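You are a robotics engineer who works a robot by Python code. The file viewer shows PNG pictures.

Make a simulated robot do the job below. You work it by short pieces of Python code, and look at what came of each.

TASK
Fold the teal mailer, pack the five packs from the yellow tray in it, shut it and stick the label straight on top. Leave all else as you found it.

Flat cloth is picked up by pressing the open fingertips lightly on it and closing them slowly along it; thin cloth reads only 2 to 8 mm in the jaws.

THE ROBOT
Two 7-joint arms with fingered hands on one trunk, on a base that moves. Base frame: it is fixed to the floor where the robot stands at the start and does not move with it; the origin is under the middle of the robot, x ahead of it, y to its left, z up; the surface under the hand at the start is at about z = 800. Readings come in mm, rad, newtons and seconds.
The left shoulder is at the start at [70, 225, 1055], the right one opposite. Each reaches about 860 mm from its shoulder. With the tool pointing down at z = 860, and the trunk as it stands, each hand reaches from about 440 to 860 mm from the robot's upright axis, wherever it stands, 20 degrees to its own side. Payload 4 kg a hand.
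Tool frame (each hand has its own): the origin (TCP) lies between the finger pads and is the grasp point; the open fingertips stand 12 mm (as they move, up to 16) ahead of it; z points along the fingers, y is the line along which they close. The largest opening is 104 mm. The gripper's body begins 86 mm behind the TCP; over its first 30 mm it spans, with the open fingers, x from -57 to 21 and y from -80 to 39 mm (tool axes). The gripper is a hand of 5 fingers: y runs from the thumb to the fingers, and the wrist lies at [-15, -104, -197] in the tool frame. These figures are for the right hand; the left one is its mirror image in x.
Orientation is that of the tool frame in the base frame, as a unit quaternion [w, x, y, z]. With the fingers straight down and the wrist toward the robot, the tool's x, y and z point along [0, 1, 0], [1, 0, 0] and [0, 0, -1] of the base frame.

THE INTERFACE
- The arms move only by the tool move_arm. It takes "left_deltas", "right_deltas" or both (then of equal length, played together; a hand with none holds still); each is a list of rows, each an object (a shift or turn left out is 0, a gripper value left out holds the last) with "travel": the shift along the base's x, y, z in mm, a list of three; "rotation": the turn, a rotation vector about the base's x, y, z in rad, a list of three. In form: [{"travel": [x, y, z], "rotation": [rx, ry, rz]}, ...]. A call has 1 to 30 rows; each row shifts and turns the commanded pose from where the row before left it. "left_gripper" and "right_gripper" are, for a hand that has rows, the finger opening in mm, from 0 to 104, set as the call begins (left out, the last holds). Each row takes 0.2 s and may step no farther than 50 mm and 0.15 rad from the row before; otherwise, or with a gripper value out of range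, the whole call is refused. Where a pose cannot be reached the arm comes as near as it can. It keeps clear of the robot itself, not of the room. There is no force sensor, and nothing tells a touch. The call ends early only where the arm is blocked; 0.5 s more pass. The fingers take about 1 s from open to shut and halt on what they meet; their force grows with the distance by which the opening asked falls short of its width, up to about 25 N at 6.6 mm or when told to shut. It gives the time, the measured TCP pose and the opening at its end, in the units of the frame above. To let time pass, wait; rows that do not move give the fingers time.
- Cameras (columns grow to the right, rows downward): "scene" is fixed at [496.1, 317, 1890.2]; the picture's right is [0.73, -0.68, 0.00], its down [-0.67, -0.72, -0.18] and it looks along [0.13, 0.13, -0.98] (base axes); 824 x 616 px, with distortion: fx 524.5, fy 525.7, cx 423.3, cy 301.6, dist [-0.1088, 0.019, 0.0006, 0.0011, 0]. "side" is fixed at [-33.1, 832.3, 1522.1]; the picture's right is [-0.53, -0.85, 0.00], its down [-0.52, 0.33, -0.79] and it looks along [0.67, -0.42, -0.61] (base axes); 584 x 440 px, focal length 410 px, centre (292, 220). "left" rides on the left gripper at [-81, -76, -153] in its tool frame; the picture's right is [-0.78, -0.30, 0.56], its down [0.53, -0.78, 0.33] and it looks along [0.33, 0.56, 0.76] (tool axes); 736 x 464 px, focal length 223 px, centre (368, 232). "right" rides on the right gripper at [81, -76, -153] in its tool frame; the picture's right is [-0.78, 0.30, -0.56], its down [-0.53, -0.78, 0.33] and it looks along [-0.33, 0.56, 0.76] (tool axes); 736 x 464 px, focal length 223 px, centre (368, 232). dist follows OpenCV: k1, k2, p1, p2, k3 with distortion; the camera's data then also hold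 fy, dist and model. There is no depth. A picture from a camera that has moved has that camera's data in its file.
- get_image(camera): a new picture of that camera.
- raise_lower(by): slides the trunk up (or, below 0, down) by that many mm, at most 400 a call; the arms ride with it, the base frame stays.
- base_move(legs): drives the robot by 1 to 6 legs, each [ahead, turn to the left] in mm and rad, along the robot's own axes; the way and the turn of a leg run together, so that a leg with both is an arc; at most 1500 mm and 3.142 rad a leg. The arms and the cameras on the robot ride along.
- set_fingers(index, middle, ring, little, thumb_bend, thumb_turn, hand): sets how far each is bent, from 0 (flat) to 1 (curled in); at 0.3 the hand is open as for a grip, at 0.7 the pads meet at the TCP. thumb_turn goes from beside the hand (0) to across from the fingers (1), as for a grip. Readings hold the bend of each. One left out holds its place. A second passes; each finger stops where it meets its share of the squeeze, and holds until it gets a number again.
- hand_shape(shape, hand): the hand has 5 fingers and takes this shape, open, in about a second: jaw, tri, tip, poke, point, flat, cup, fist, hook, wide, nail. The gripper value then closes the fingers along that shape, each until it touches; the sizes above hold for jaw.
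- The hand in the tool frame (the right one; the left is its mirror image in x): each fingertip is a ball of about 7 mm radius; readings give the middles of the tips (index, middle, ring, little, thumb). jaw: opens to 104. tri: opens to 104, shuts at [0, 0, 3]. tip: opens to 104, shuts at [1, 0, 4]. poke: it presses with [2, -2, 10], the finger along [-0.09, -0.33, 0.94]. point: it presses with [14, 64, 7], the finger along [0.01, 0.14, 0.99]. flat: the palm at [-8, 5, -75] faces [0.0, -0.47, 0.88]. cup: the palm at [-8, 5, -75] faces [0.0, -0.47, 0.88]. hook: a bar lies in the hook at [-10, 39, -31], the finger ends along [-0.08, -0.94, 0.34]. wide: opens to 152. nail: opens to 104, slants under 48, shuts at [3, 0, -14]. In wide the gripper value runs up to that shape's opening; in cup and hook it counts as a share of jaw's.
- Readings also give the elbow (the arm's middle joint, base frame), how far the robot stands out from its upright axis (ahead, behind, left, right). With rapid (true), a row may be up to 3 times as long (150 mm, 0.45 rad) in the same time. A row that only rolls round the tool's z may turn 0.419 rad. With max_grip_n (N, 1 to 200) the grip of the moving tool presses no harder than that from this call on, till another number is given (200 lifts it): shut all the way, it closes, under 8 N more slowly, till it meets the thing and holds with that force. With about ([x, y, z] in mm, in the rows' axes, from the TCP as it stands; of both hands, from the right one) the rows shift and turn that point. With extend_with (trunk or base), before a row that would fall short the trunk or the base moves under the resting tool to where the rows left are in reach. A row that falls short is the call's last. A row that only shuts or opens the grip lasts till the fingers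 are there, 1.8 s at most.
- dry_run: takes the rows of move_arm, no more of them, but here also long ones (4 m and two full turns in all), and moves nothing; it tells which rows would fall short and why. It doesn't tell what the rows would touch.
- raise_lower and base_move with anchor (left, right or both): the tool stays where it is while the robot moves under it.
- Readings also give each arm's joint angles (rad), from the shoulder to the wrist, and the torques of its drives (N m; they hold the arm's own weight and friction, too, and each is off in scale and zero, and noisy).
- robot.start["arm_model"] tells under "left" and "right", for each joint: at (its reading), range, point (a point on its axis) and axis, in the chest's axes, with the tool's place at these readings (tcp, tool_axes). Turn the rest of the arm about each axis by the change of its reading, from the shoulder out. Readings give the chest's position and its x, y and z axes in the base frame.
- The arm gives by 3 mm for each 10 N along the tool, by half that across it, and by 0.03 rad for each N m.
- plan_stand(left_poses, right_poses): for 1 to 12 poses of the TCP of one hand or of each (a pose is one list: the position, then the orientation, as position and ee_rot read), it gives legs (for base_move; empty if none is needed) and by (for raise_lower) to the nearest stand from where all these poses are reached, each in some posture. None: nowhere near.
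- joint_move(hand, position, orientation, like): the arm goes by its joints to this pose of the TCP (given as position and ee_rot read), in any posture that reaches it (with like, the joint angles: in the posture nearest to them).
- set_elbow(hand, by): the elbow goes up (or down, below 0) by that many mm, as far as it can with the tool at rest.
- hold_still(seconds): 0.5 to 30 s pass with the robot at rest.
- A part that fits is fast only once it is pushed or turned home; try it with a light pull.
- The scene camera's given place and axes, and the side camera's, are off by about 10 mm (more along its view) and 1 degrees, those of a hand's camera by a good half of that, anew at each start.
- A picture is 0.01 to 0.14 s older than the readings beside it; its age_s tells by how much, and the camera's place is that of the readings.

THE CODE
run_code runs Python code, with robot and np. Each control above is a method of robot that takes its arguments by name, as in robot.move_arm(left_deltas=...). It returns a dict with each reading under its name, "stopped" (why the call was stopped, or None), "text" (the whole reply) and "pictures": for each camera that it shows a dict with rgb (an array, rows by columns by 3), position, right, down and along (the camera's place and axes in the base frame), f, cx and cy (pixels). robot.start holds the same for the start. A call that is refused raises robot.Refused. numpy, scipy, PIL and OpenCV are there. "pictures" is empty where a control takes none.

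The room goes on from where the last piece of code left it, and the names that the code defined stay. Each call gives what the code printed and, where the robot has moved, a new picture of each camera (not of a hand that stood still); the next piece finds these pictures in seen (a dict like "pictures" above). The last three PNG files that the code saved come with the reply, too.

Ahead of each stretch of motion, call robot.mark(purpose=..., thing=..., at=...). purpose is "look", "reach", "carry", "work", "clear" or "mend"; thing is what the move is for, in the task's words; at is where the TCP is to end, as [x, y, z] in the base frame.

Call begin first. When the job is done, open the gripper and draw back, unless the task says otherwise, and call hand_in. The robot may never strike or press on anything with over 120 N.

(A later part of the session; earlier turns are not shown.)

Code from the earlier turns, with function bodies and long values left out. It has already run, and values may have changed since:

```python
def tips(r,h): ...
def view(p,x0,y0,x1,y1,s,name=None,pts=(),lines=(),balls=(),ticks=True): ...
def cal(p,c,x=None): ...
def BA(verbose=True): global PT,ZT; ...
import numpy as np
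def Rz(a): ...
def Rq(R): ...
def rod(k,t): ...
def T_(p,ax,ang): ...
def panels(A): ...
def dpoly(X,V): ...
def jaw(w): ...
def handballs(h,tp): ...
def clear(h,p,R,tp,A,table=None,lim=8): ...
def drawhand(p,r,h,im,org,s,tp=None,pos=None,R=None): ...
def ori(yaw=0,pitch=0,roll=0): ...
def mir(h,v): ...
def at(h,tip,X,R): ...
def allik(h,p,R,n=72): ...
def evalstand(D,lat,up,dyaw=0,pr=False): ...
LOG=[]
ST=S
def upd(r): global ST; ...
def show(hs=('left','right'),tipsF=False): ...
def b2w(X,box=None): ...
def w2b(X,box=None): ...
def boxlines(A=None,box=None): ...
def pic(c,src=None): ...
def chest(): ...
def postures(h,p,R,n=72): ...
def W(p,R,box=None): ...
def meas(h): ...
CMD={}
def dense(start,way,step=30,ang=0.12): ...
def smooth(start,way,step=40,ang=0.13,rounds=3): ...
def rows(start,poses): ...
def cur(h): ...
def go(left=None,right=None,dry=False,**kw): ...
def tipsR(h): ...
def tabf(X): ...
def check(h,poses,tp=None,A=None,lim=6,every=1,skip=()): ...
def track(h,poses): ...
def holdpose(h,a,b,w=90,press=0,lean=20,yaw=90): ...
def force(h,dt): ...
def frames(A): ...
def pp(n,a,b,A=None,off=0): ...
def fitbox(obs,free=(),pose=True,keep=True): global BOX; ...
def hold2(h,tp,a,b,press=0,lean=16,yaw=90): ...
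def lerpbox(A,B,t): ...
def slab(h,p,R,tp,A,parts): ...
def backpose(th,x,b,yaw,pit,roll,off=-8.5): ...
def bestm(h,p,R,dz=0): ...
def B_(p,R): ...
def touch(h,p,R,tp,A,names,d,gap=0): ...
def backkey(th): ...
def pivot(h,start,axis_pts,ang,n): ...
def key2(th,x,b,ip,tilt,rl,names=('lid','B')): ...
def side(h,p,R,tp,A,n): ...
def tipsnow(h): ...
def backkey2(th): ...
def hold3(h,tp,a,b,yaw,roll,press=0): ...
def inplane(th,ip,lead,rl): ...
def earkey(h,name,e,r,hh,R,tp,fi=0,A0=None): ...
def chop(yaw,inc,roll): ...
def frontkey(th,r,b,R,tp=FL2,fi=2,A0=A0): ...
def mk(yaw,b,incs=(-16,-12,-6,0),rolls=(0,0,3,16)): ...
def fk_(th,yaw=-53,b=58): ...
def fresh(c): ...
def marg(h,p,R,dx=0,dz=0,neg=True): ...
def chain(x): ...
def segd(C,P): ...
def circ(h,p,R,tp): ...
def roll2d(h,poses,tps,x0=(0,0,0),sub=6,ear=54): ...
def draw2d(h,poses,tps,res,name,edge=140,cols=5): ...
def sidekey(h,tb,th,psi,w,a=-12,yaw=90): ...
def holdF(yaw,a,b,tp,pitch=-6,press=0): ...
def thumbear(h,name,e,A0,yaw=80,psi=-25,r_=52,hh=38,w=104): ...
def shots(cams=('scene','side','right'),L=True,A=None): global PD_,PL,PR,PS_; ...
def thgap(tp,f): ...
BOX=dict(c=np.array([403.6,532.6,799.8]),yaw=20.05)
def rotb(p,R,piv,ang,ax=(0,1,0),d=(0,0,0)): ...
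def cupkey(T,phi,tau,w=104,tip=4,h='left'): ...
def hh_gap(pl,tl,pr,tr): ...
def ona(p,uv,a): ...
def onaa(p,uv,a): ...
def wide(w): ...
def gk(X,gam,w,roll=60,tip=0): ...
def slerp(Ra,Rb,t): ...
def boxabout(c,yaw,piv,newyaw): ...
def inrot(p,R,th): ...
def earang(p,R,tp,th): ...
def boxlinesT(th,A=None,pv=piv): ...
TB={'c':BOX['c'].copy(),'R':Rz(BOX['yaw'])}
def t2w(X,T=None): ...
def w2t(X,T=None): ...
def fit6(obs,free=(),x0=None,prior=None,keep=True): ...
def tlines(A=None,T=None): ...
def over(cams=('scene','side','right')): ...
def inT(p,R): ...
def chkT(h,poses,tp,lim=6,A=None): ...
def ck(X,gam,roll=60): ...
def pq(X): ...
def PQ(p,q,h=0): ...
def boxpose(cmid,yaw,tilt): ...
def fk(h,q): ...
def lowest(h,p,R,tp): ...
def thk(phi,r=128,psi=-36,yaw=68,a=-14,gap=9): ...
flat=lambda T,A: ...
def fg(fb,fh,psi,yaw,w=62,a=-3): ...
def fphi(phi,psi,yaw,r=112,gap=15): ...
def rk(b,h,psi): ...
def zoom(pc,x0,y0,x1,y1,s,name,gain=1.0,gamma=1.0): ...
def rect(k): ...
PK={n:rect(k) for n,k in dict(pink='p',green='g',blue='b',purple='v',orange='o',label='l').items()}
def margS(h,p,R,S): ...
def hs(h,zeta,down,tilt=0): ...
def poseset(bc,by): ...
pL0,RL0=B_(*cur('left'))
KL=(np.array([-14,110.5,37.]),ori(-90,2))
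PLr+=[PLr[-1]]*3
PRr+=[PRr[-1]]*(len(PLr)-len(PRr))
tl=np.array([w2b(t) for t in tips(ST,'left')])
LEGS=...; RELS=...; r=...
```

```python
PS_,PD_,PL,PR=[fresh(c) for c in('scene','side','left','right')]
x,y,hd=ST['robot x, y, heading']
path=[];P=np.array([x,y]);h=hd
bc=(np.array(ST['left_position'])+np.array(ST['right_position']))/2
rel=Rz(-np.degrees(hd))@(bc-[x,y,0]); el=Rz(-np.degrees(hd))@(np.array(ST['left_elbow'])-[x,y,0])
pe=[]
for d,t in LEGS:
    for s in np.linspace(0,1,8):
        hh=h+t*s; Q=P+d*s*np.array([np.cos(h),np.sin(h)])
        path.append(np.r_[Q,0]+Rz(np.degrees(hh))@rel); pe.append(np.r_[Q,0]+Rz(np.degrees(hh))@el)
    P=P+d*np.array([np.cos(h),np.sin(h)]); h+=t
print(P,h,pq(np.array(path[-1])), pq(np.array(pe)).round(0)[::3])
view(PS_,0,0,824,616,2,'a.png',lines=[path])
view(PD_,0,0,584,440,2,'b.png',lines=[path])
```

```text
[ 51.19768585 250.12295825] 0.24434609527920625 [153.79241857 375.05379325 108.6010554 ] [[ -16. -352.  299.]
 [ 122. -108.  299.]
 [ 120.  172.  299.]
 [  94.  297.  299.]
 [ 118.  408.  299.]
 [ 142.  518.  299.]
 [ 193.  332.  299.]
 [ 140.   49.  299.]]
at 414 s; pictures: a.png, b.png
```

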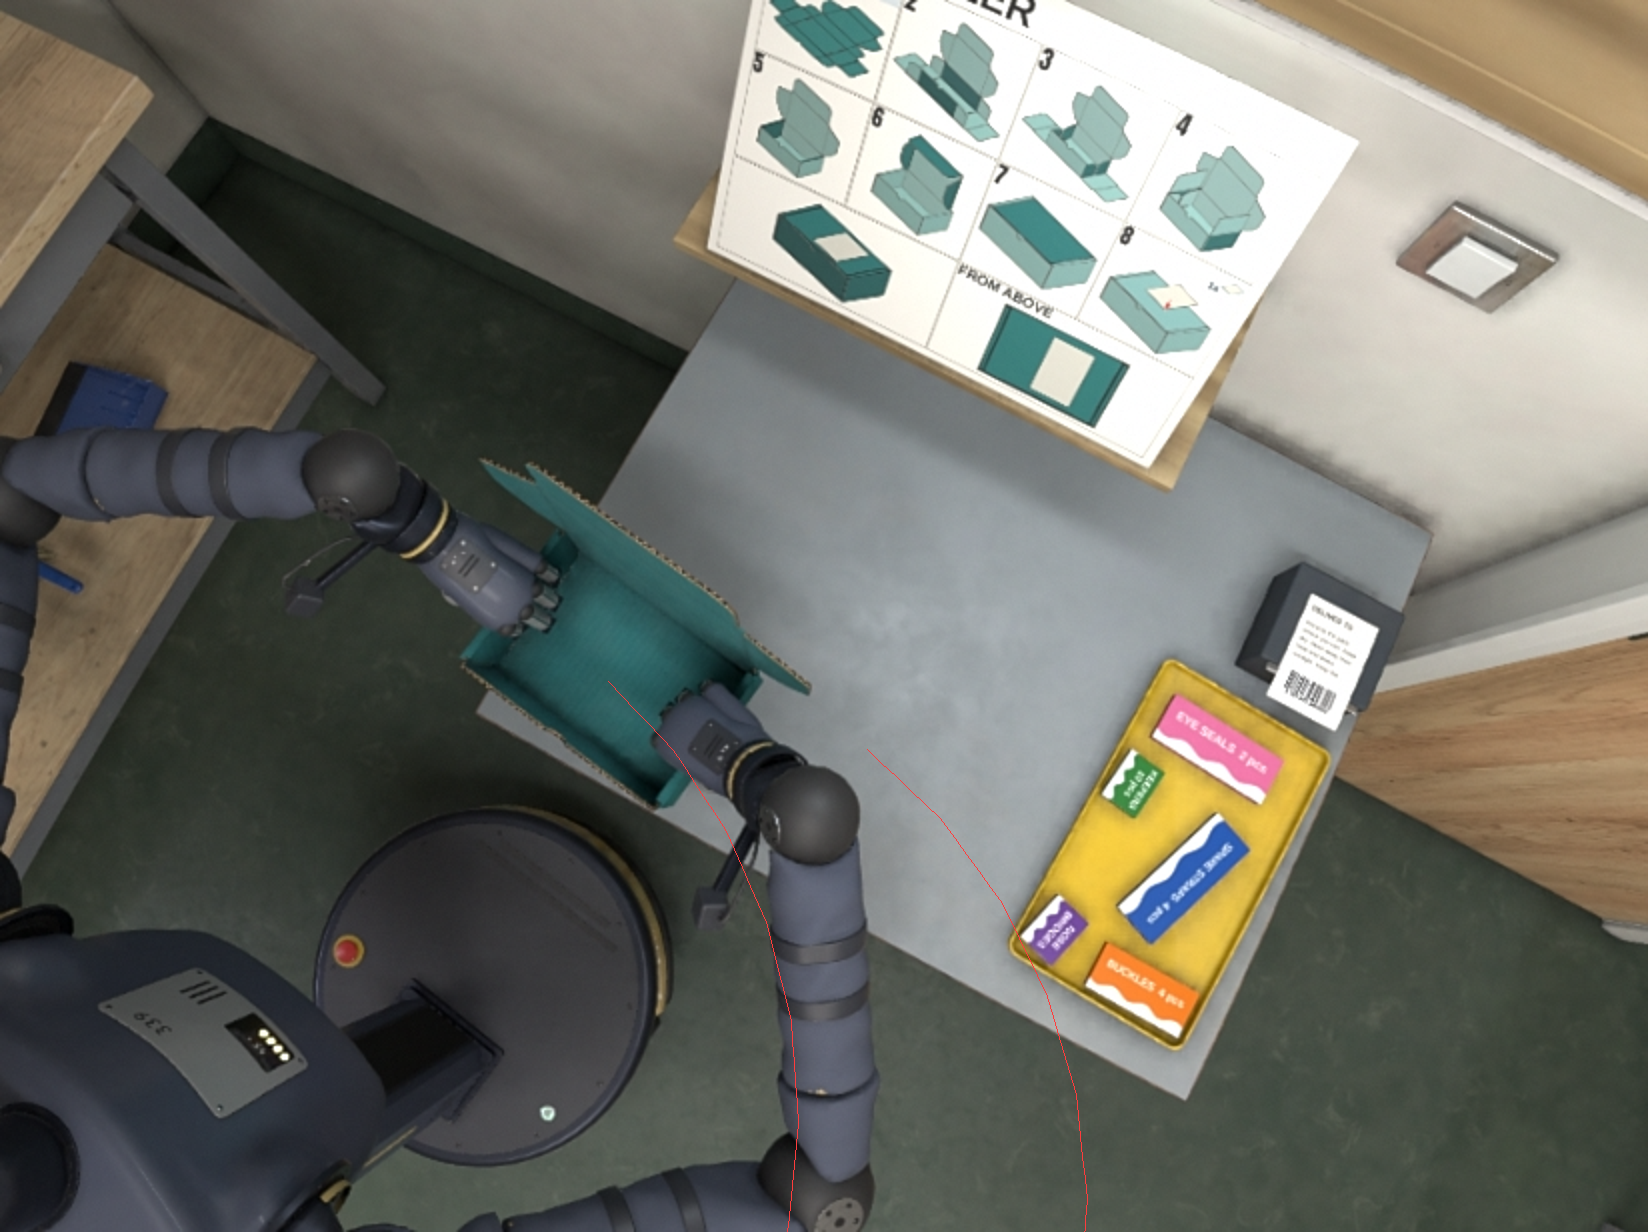

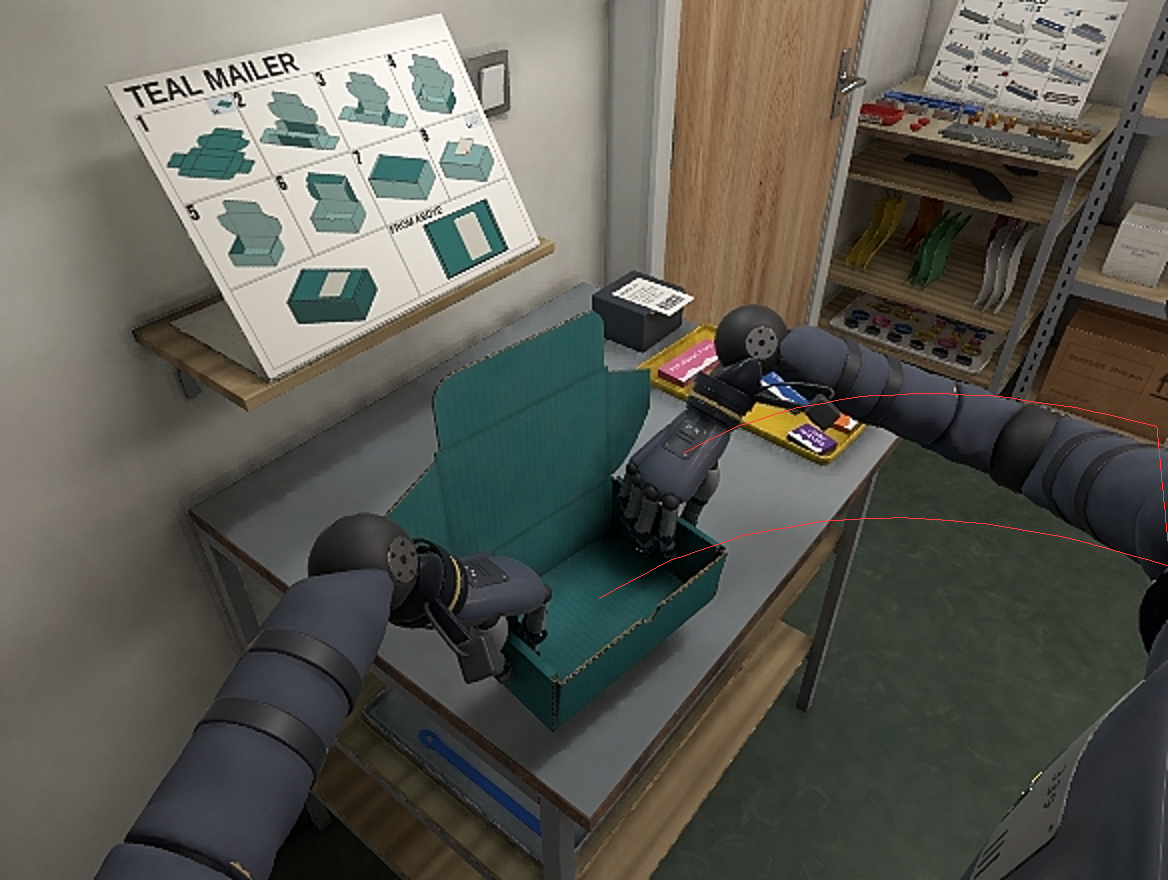

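```python
robot.mark(purpose='carry',thing='teal mailer',at=[float(x) for x in PQ(255,495,37)])
r=upd(robot.base_move(legs=[[float(a),float(b)] for a,b in LEGS])); CMD.clear()
print({k:ST[k] for k in ('time','robot x, y, heading','left_position','right_position','left_gripper_width','right_gripper_width','chest position')})
PS_,PD_,PL,PR=[fresh(c) for c in('scene','side','left','right')]
view(PS_,200,200,724,600,3,'a.png')
view(PD_,200,80,520,380,4,'b.png')
```

```text
{'time': 422.6, 'robot x, y, heading': [62.2, 247.9, 0.29], 'left_position': [520.8, 460.6, 910.9], 'right_position': [585.9, 253.2, 906.8], 'left_gripper_width': 0.0, 'right_gripper_width': 6.4, 'chest position': [60.1, 251.0, 1136.9]}
at 423 s; pictures: scene, right, left, side, a.png, b.png
```

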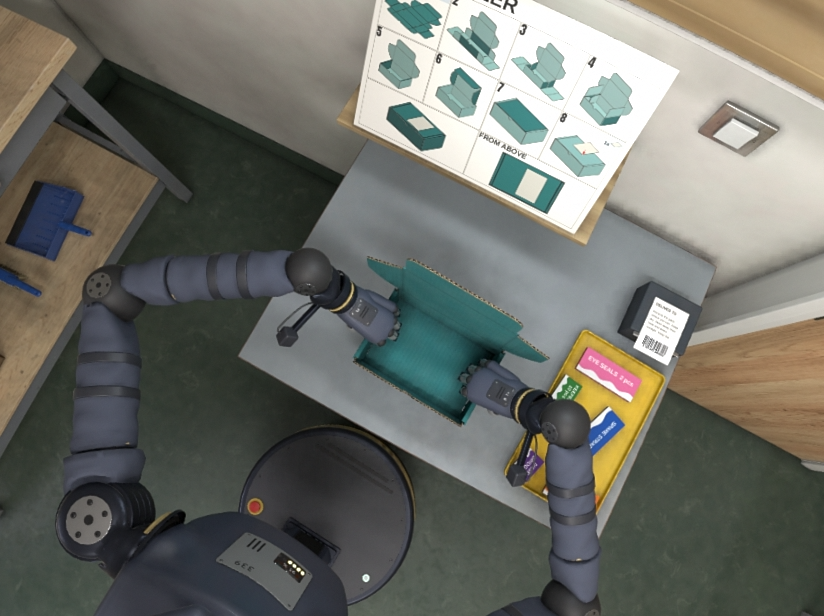

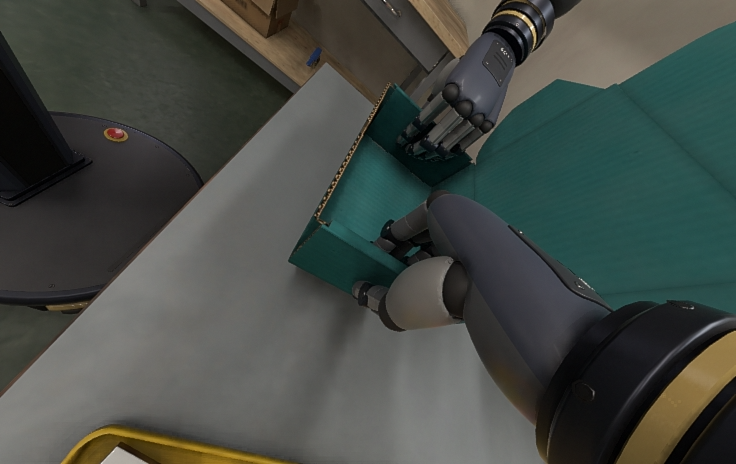

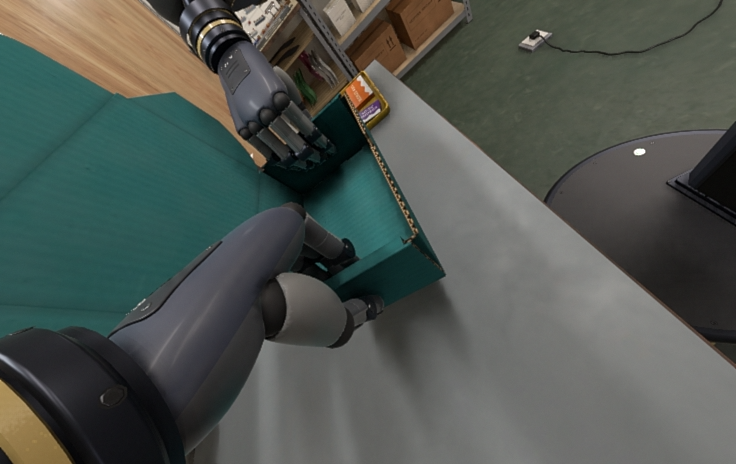

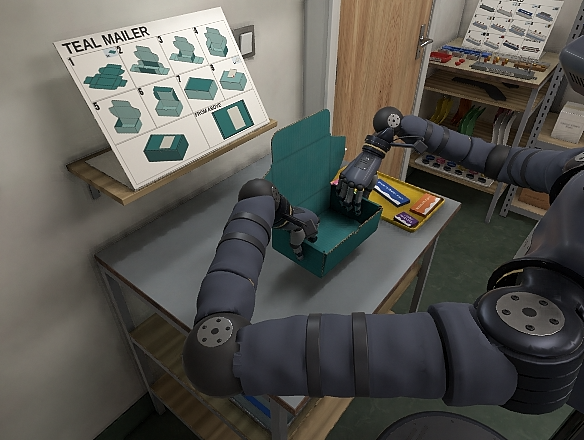

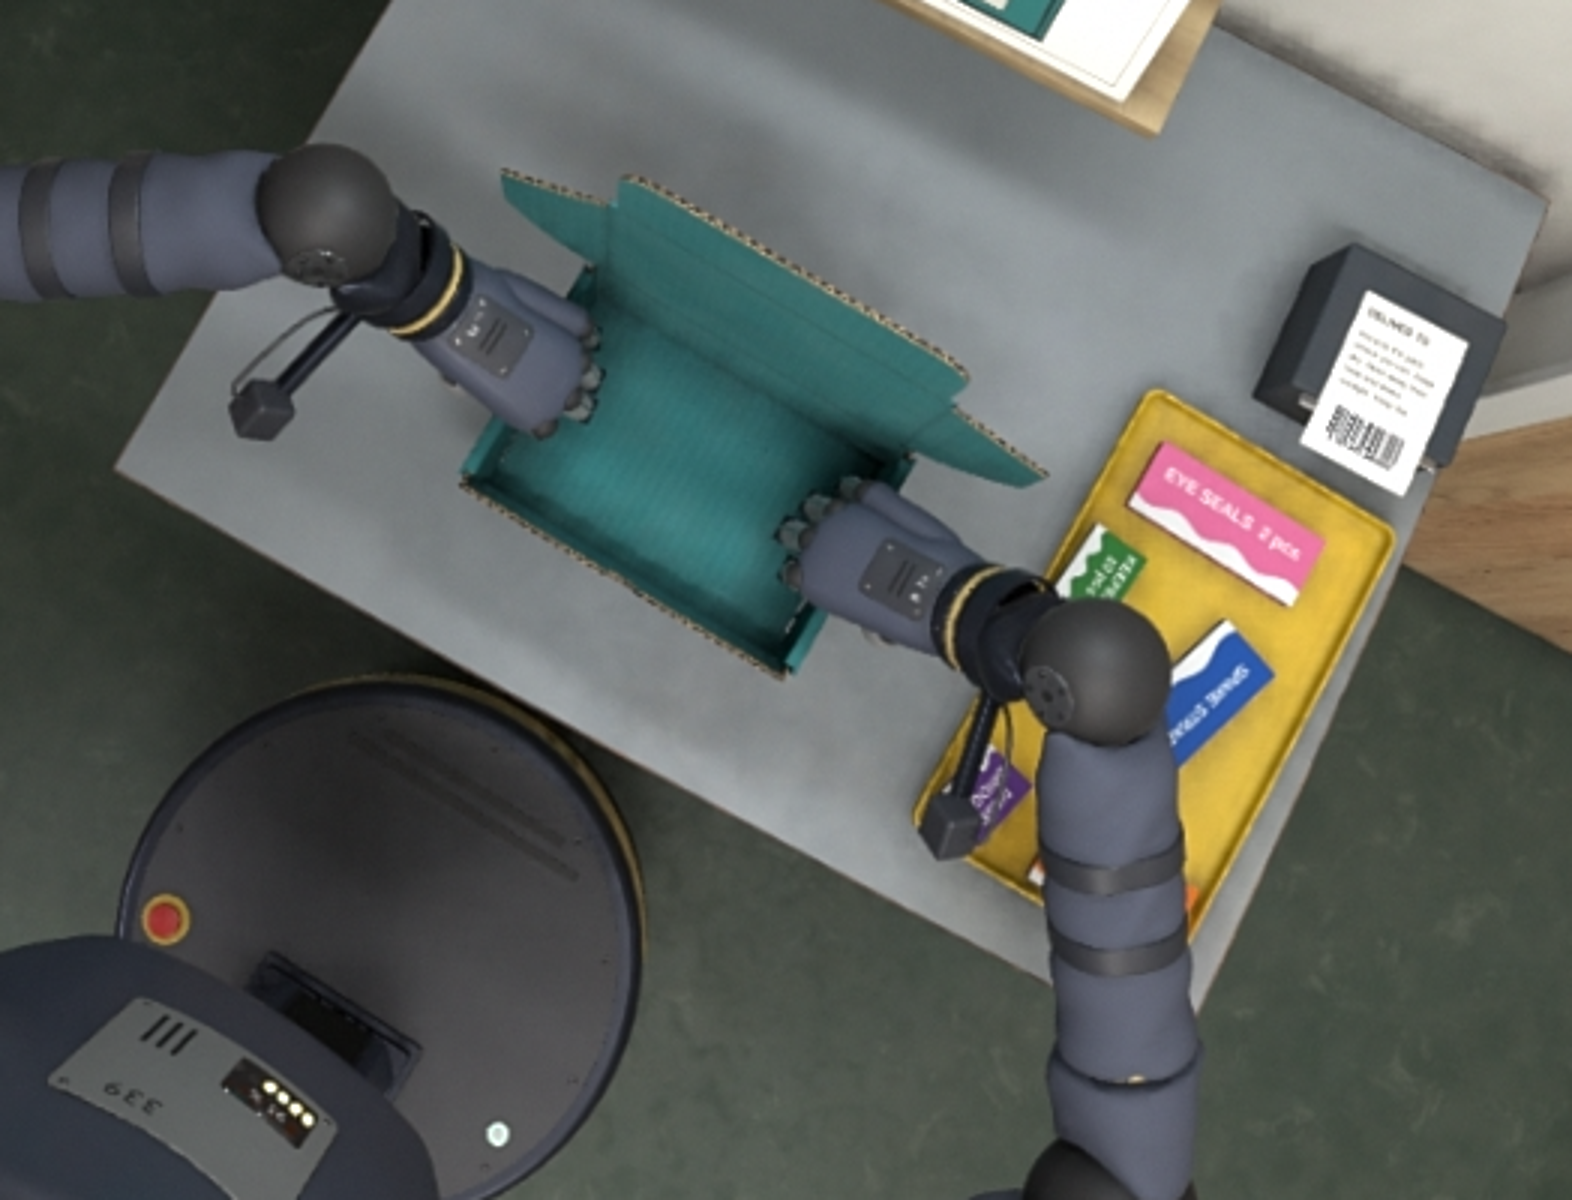

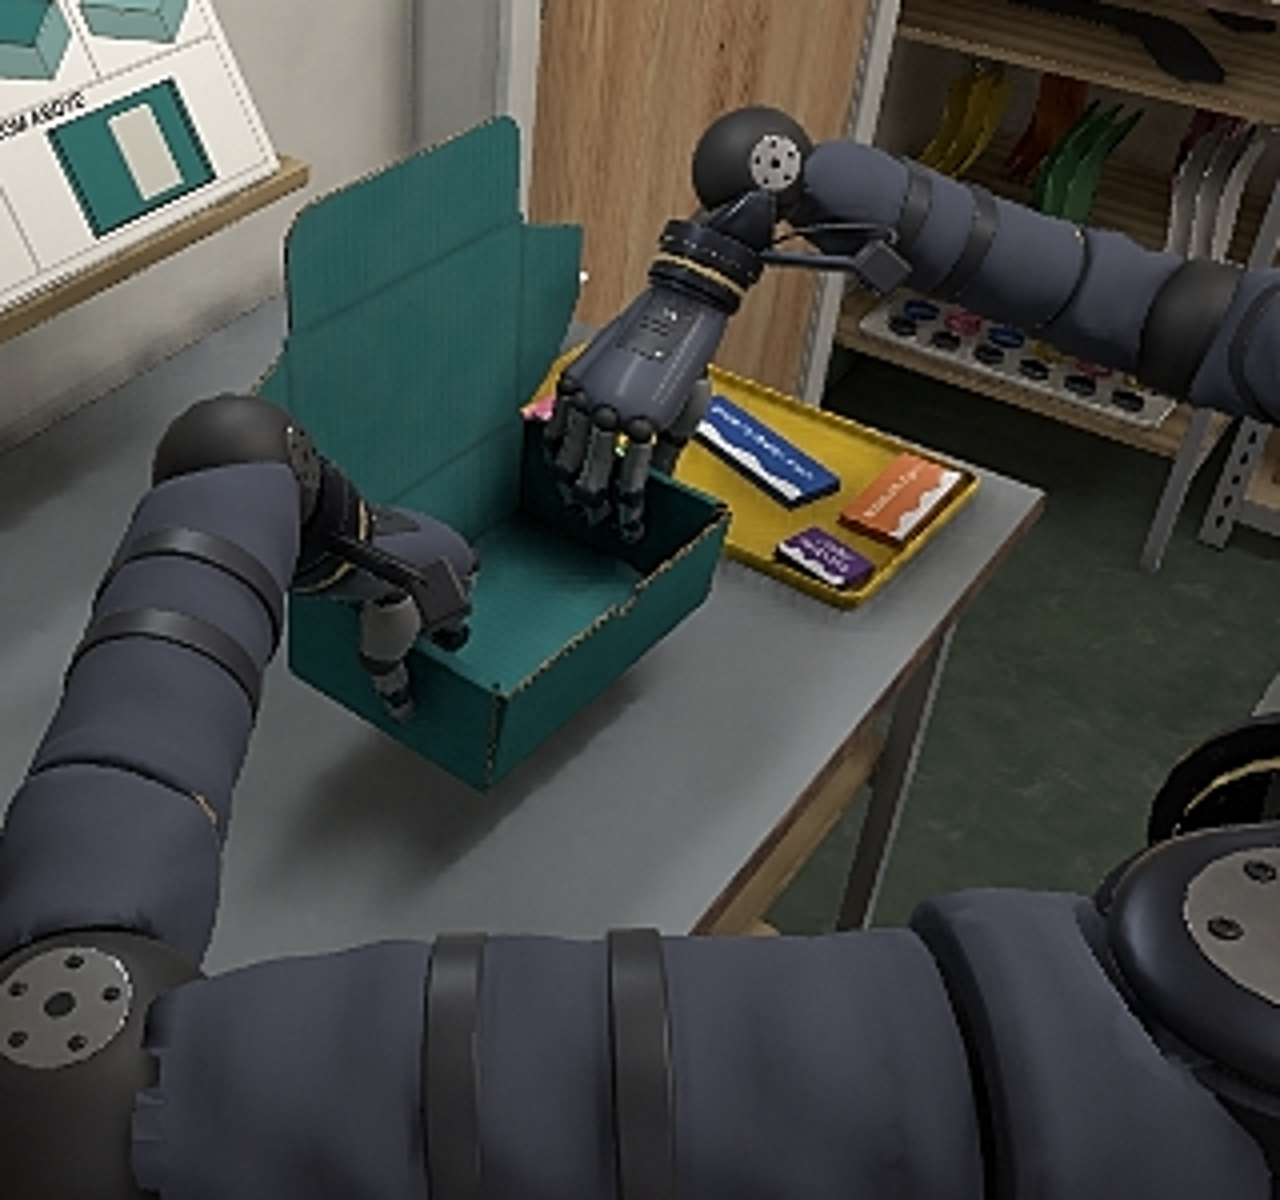

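```python
import time
x,y,hd=ST['robot x, y, heading']; hdd=np.degrees(hd)
c,Rc=chest()
Sx=(c[0],c[1],hdd,c[2])
print(Sx, pq(np.array([x,y,0])))
t0=time.time()
for (d,l) in [(570,-30),(600,-30),(600,0)]:
    bc=np.array([x,y,ZT])+Rz(hdd)@[d,l,0]
    o=poseset(bc,hdd)
    print(d,l,pq(bc).round(0),{k:round(float(margS(h,p,R,Sx)[0]),2) for k,(h,p,R) in o.items() if (d==570 or k not in PK and k!='lab')})
print(time.time()-t0)
```

```text
(np.float64(60.1), np.float64(251.0), np.float64(16.615776058793873), np.float64(1136.9)) [-335.38998155  290.80000047 -799.7989446 ]
570 -30 [232. 351.   0.] {'blue': 0.73, 'pink': 0.92, 'green': 0.85, 'purple': 0.24, 'orange': 0.43, 'drop': 0.74, 'dropH': 0.66, 'lab': 0.77, 'labput': 0.4, 'wallR': 0.85, 'wallL': 0.88, 'f0r': 0.76, 'f1r': 0.35, 'f2r': 0.36, 'f0l': 0.73, 'f1l': 0.23, 'f2l': 0.47, 'tk0': 0.56, 'tk1': 0.37, 'tk2': 0.39, 'back': 0.68}
600 -30 [262. 353.   0.] {'drop': 0.78, 'dropH': 0.67, 'labput': 0.47, 'wallR': 0.82, 'wallL': 0.85, 'f0r': 0.89, 'f1r': 0.34, 'f2r': 0.45, 'f0l': 0.86, 'f1l': 0.29, 'f2l': 0.49, 'tk0': 0.67, 'tk1': 0.45, 'tk2': 0.46, 'back': 0.62}
600 0 [264. 323.   0.] {'drop': 0.7, 'dropH': 0.64, 'labput': 0.53, 'wallR': 0.83, 'wallL': 0.84, 'f0r': 0.87, 'f1r': 0.3, 'f2r': 0.49, 'f0l': 0.87, 'f1l': 0.3, 'f2l': 0.5, 'tk0': 0.71, 'tk1': 0.51, 'tk2': 0.51, 'back': 0.7}
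0.750180721282959
at 423 s; pictures: none, as the robot has not moved
```

```python
pl,Rl=meas('left'); pr,Rr=meas('right')
vl=RELS['left'][0]-RELS['right'][0]; vw=pl-pr
yaw_now=np.degrees(np.arctan2(vw[1],vw[0])-np.arctan2(vl[1],vl[0])); print(yaw_now, np.linalg.norm(vl), np.linalg.norm(vw))
c_now=(pl+pr)/2-Rz(yaw_now)@(RELS['left'][0]+RELS['right'][0])/2; print(c_now)
bc=np.array([x,y,ZT])+Rz(hdd)@[600,-32,0]; d=bc-c_now; print(d)
def way(p,R,dz): return smooth((p,R),[(p+[d[0],d[1],-30],R),(p+[d[0],d[1],dz+10],R)],step=25)+[(p+[d[0],d[1],dz+4],R),(p+[d[0],d[1],dz],R)]
dz=d[2]-0.3
WL=way(pl,Rl,dz); WR=way(pr,Rr,dz); print(len(WL),len(WR),[w[0].round(0) for w in WL])
robot.mark(purpose='carry',thing='teal mailer',at=[float(v) for v in WR[-1][0]])
go(left=WL,right=WR)
BOX['c']=bc.copy(); BOX['yaw']=yaw_now; TB['c']=bc.copy(); TB['R']=Rz(yaw_now)
print(B_(*meas('left'))[0],B_(*meas('right'))[0])
def shots(cams=('scene','side','right'),L=True,A=None):
    global PS_,PD_,PL,PR
    PS_,PD_,PL,PR=[fresh(c) for c in('scene','side','left','right')]; L=boxlines(A) if L else ()
    for c,n in zip(cams,('a.png','b.png','c.png')):
        if c=='scene': view(PS_,320,200,620,450,5,n,lines=L)
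        if c=='side': view(PD_,220,90,440,290,5,n,lines=L)
        if c=='left': view(PL,0,0,736,464,2,n,lines=L)
        if c=='right': view(PR,0,0,736,464,2,n,lines=L)
shots()
```

```text
16.861158972543592 218.2918688361983 217.41568480677748
[566.26389533 360.12492498 871.7989446 ]
[ 80.03290118  28.68260607 -72.        ]
7 7 [array([541., 468., 903.]), array([562., 475., 895.]), array([582., 483., 886.]), array([598., 488., 871.]), array([601., 489., 849.]), array([601., 489., 843.]), array([601., 489., 839.])]
left off target [ 0.1 -0.2  1.6] turn [-0.002 -0.    -0.   ] w 0.0
right off target [-0.2  1.3  4.2] turn [ 0.002 -0.002 -0.002] w 6.4
[-14.35502628 109.14843875  40.4010554 ] [ -12.06276577 -106.69547601   38.9010554 ]
at 424 s; pictures: scene, right, left, side, a.png, b.png, c.png
```

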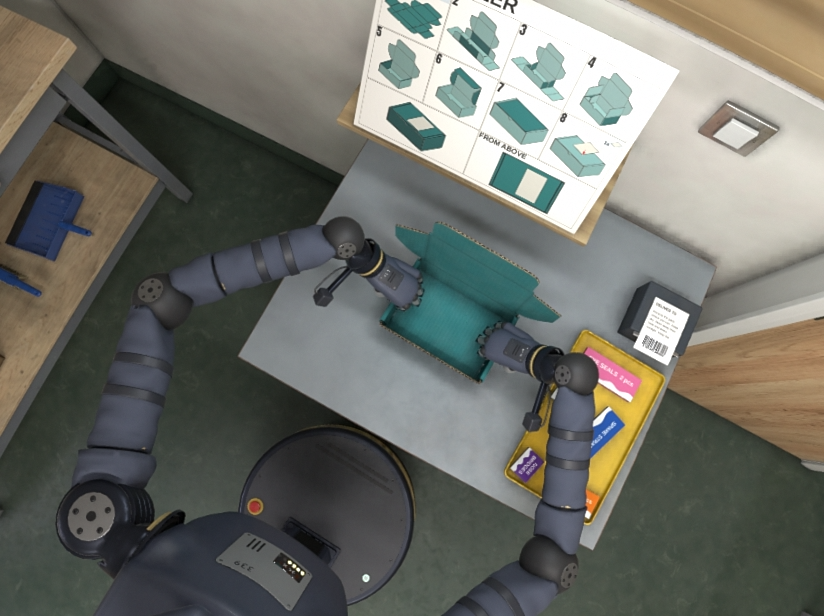

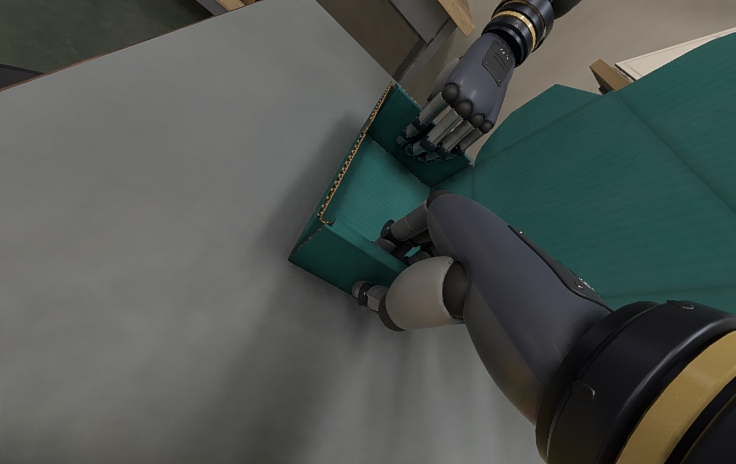

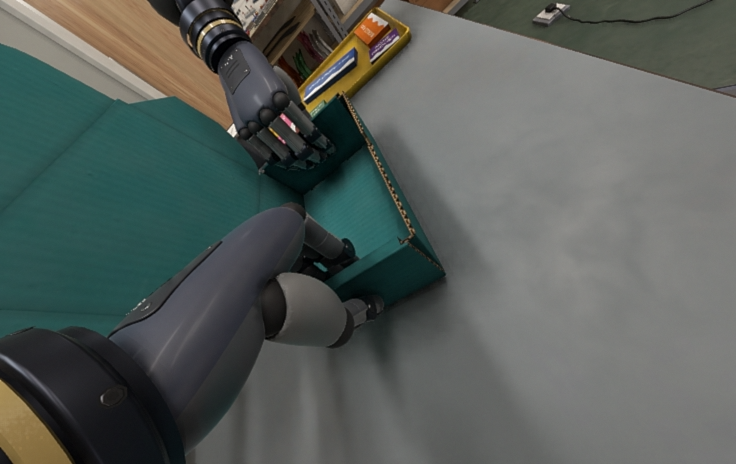

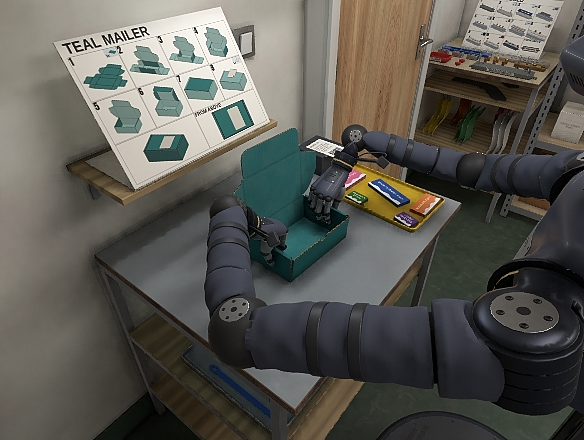

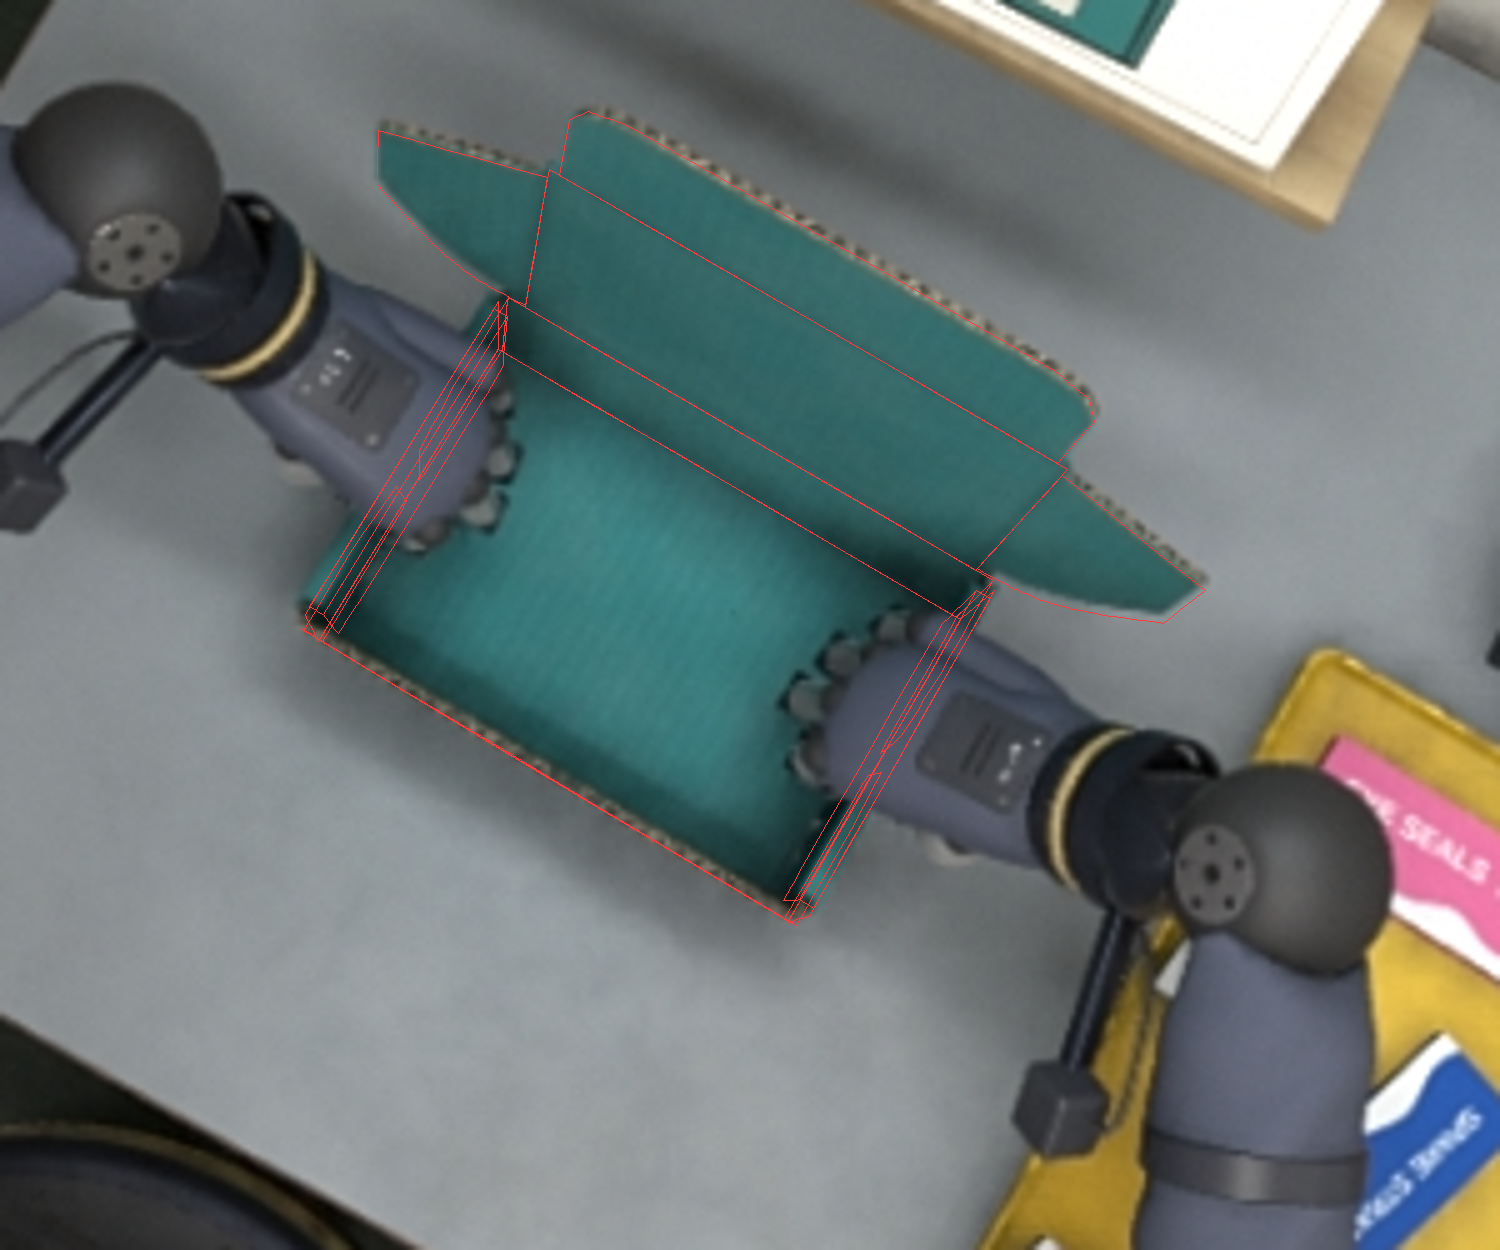

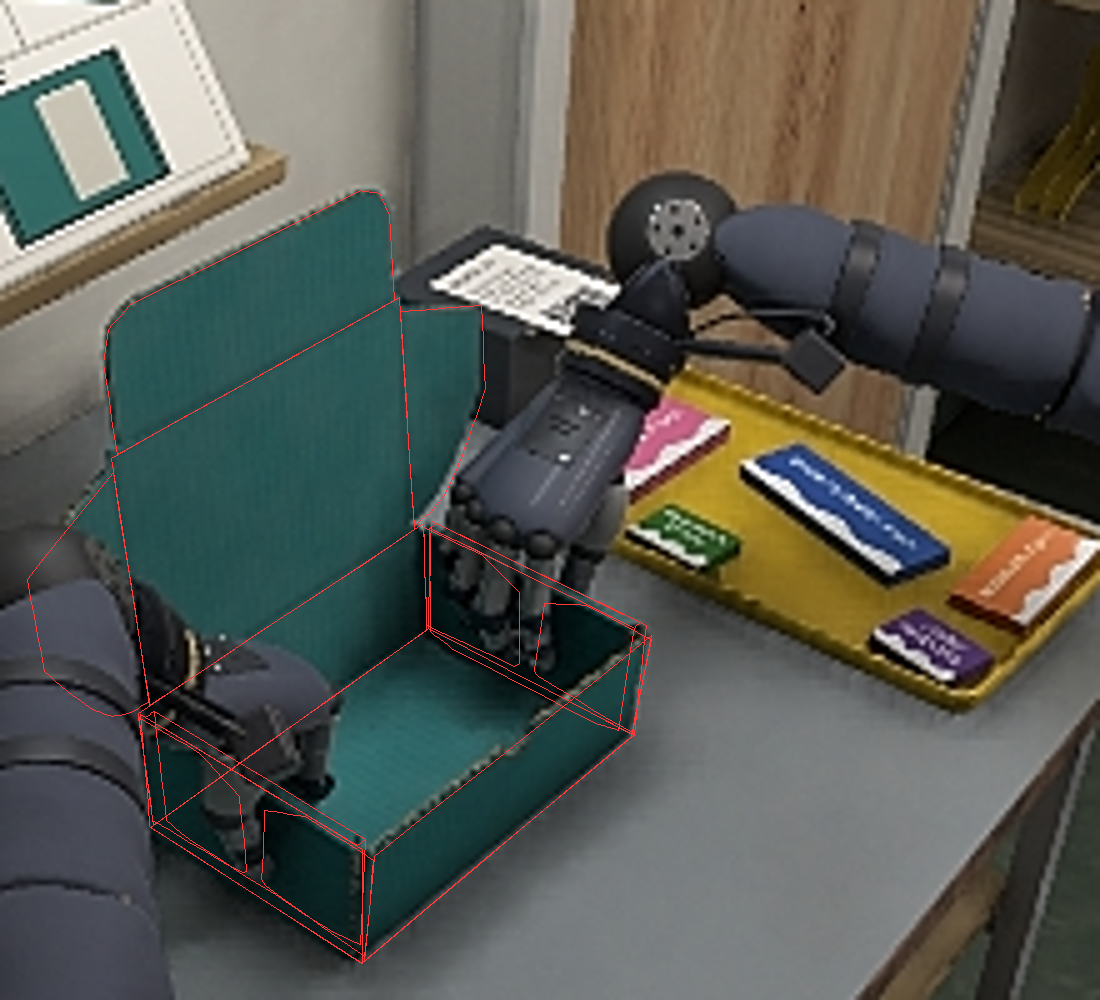

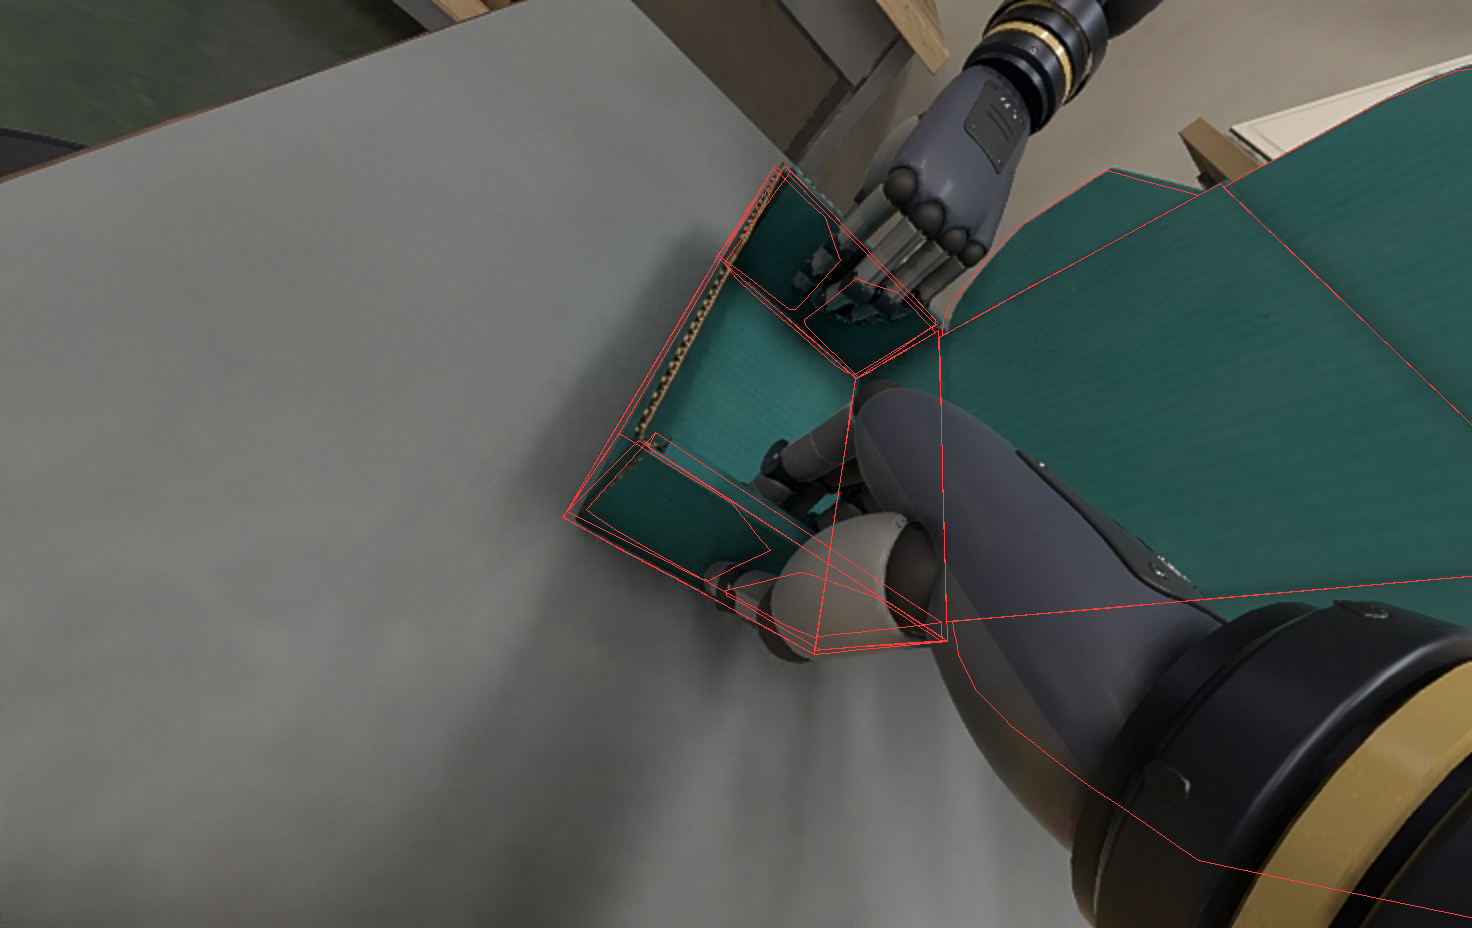

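```python
seenw={}
for r in LOG:
    for h in ('left','right'):
        try:
            w=r[h+'_gripper_width']; key=(h,r[h+'_shape'],round(w/4)*4)
            b=np.array(r[h+'_bend'])
            if np.ptp(b[:4])<0.03 and abs(b[4]-b[0])<0.08: seenw[key]=(w,r[h+'_bend'],r[h+'_fingertips'])
        except Exception as e: pass
for k in sorted(seenw): print(k,seenw[k])
S0=cal(robot.start['pictures']['scene'],'scene')
zoom(S0,490,310,690,540,6,'a.png')
zoom(PD_,330,150,460,245,10,'b.png',gain=1.3)
```

```text
('left', 'jaw', 0) (0.0, [0.69, 0.7, 0.7, 0.7, 0.67, 1.0], [[-6.5, 5.0, 5.5], [12.3, 6.1, 4.6], [28.2, 5.8, -0.3], [43.5, 6.8, -11.7], [0.1, -12.8, 3.0]])
('left', 'jaw', 12) (12.2, [0.66, 0.67, 0.66, 0.67, 0.68, 1.0], [[-5.6, 13.3, 3.0], [9.6, 13.3, 1.5], [27.0, 13.4, -1.2], [42.3, 14.4, -12.6], [-0.4, -5.7, 0.4]])
('left', 'jaw', 16) (14.7, [0.66, 0.66, 0.65, 0.65, 0.67, 1.0], [[-5.7, 13.2, 3.2], [11.4, 13.6, 1.2], [28.3, 14.9, -1.4], [41.5, 16.7, -13.5], [-1.1, -5.1, -0.1]])
('left', 'jaw', 56) (56.2, [0.49, 0.49, 0.48, 0.48, 0.48, 1.0], [[-6.6, 35.3, 3.6], [11.8, 35.0, 4.4], [28.3, 35.9, 0.4], [42.8, 38.7, -11.9], [-0.5, -35.8, 3.7]])
('left', 'jaw', 92) (92.9, [0.35, 0.35, 0.35, 0.36, 0.33, 0.98], [[-6.3, 53.0, 4.1], [10.5, 53.6, 3.6], [28.4, 52.7, 1.2], [41.1, 52.5, -15.6], [0.3, -54.2, 3.6]])
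('left', 'jaw', 96) (94.7, [0.33, 0.36, 0.35, 0.36, 0.33, 0.98], [[-6.3, 54.6, 4.4], [11.0, 52.1, 4.2], [28.4, 52.7, 1.2], [41.1, 52.5, -15.6], [0.3, -54.2, 3.6]])
('left', 'jaw', 104) (102.5, [0.29, 0.28, 0.26, 0.26, 0.31, 0.97], [[-7.0, 58.7, 2.6], [11.3, 61.4, 4.6], [28.7, 64.7, -2.5], [43.9, 60.6, -21.0], [0.5, -58.2, 2.5]])
('right', 'jaw', 88) (89.6, [0.36, 0.36, 0.36, 0.36, 0.35, 0.99], [[4.1, 50.0, 3.9], [-11.4, 51.0, 3.8], [-27.4, 52.6, 0.0], [-42.8, 52.8, -17.0], [-2.6, -54.2, 2.7]])
('right', 'jaw', 92) (91.3, [0.35, 0.35, 0.36, 0.36, 0.35, 0.98], [[6.3, 52.5, 4.1], [-10.8, 52.4, 3.5], [-27.4, 52.6, 0.0], [-42.8, 52.8, -17.0], [-0.2, -51.8, 2.9]])
('right', 'jaw', 104) (104.1, [0.3, 0.3, 0.3, 0.3, 0.3, 0.97], [[5.9, 58.3, 2.8], [-10.5, 59.0, 4.4], [-27.5, 59.1, -0.4], [-42.9, 56.9, -18.8], [-0.1, -58.8, 1.6]])
('right', 'wide', 8) (6.4, [0.7, 0.7, 0.69, 0.69, 0.68, 1.0], [[5.2, 8.4, 3.3], [-10.9, 8.0, 0.9], [-27.9, 9.8, -1.4], [-43.4, 11.6, -12.4], [-0.7, -9.2, 3.3]])
('right', 'wide', 12) (11.0, [0.7, 0.7, 0.69, 0.69, 0.66, 1.0], [[5.0, 8.2, 2.5], [-10.2, 8.4, 1.0], [-27.5, 10.3, -1.1], [-43.4, 11.6, -12.4], [-0.5, -10.1, 1.1]])
('right', 'wide', 40) (40.6, [0.54, 0.53, 0.53, 0.53, 0.55, 1.0], [[6.0, 28.3, 3.8], [-11.1, 28.9, 4.3], [-27.0, 28.9, -0.2], [-42.1, 32.4, -12.7], [-0.5, -27.4, 2.6]])
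('right', 'wide', 44) (42.5, [0.53, 0.53, 0.53, 0.53, 0.55, 1.0], [[4.8, 28.7, 4.6], [-11.1, 28.9, 4.3], [-27.8, 29.8, 1.3], [-43.0, 30.8, -12.3], [-0.4, -30.1, 4.7]])
('right', 'wide', 60) (60.9, [0.46, 0.47, 0.46, 0.46, 0.48, 1.0], [[6.0, 39.3, 4.6], [-11.0, 37.0, 2.9], [-28.8, 39.6, -0.5], [-42.5, 40.4, -12.5], [0.3, -39.6, 3.6]])
('right', 'wide', 64) (62.2, [0.46, 0.47, 0.46, 0.46, 0.46, 0.99], [[5.8, 37.3, 4.4], [-11.1, 37.6, 4.1], [-28.8, 39.6, -0.5], [-42.5, 40.4, -12.5], [0.3, -39.6, 3.6]])
('right', 'wide', 88) (86.8, [0.36, 0.36, 0.36, 0.36, 0.37, 0.98], [[6.0, 50.7, 3.2], [-10.7, 50.7, 4.6], [-26.8, 51.8, 0.3], [-43.2, 50.2, -16.0], [0.1, -51.8, 3.0]])
('right', 'wide', 92) (90.8, [0.36, 0.36, 0.36, 0.36, 0.35, 0.98], [[6.3, 52.1, 5.0], [-10.7, 50.7, 4.6], [-26.8, 51.8, 0.3], [-43.2, 50.2, -16.0], [0.1, -51.8, 3.0]])
('right', 'wide', 96) (95.3, [0.32, 0.32, 0.32, 0.32, 0.35, 0.98], [[6.4, 56.1, 3.9], [-10.9, 57.0, 4.4], [-27.1, 57.2, 0.3], [-43.2, 54.7, -17.3], [-1.7, -56.6, 1.5]])
('right', 'wide', 104) (104.5, [0.3, 0.3, 0.3, 0.31, 0.3, 0.97], [[5.5, 58.4, 3.5], [-10.9, 59.0, 4.5], [-28.2, 59.6, 0.7], [-42.4, 56.0, -19.3], [-0.2, -60.3, 2.0]])
at 424 s; pictures: a.png, b.png
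```

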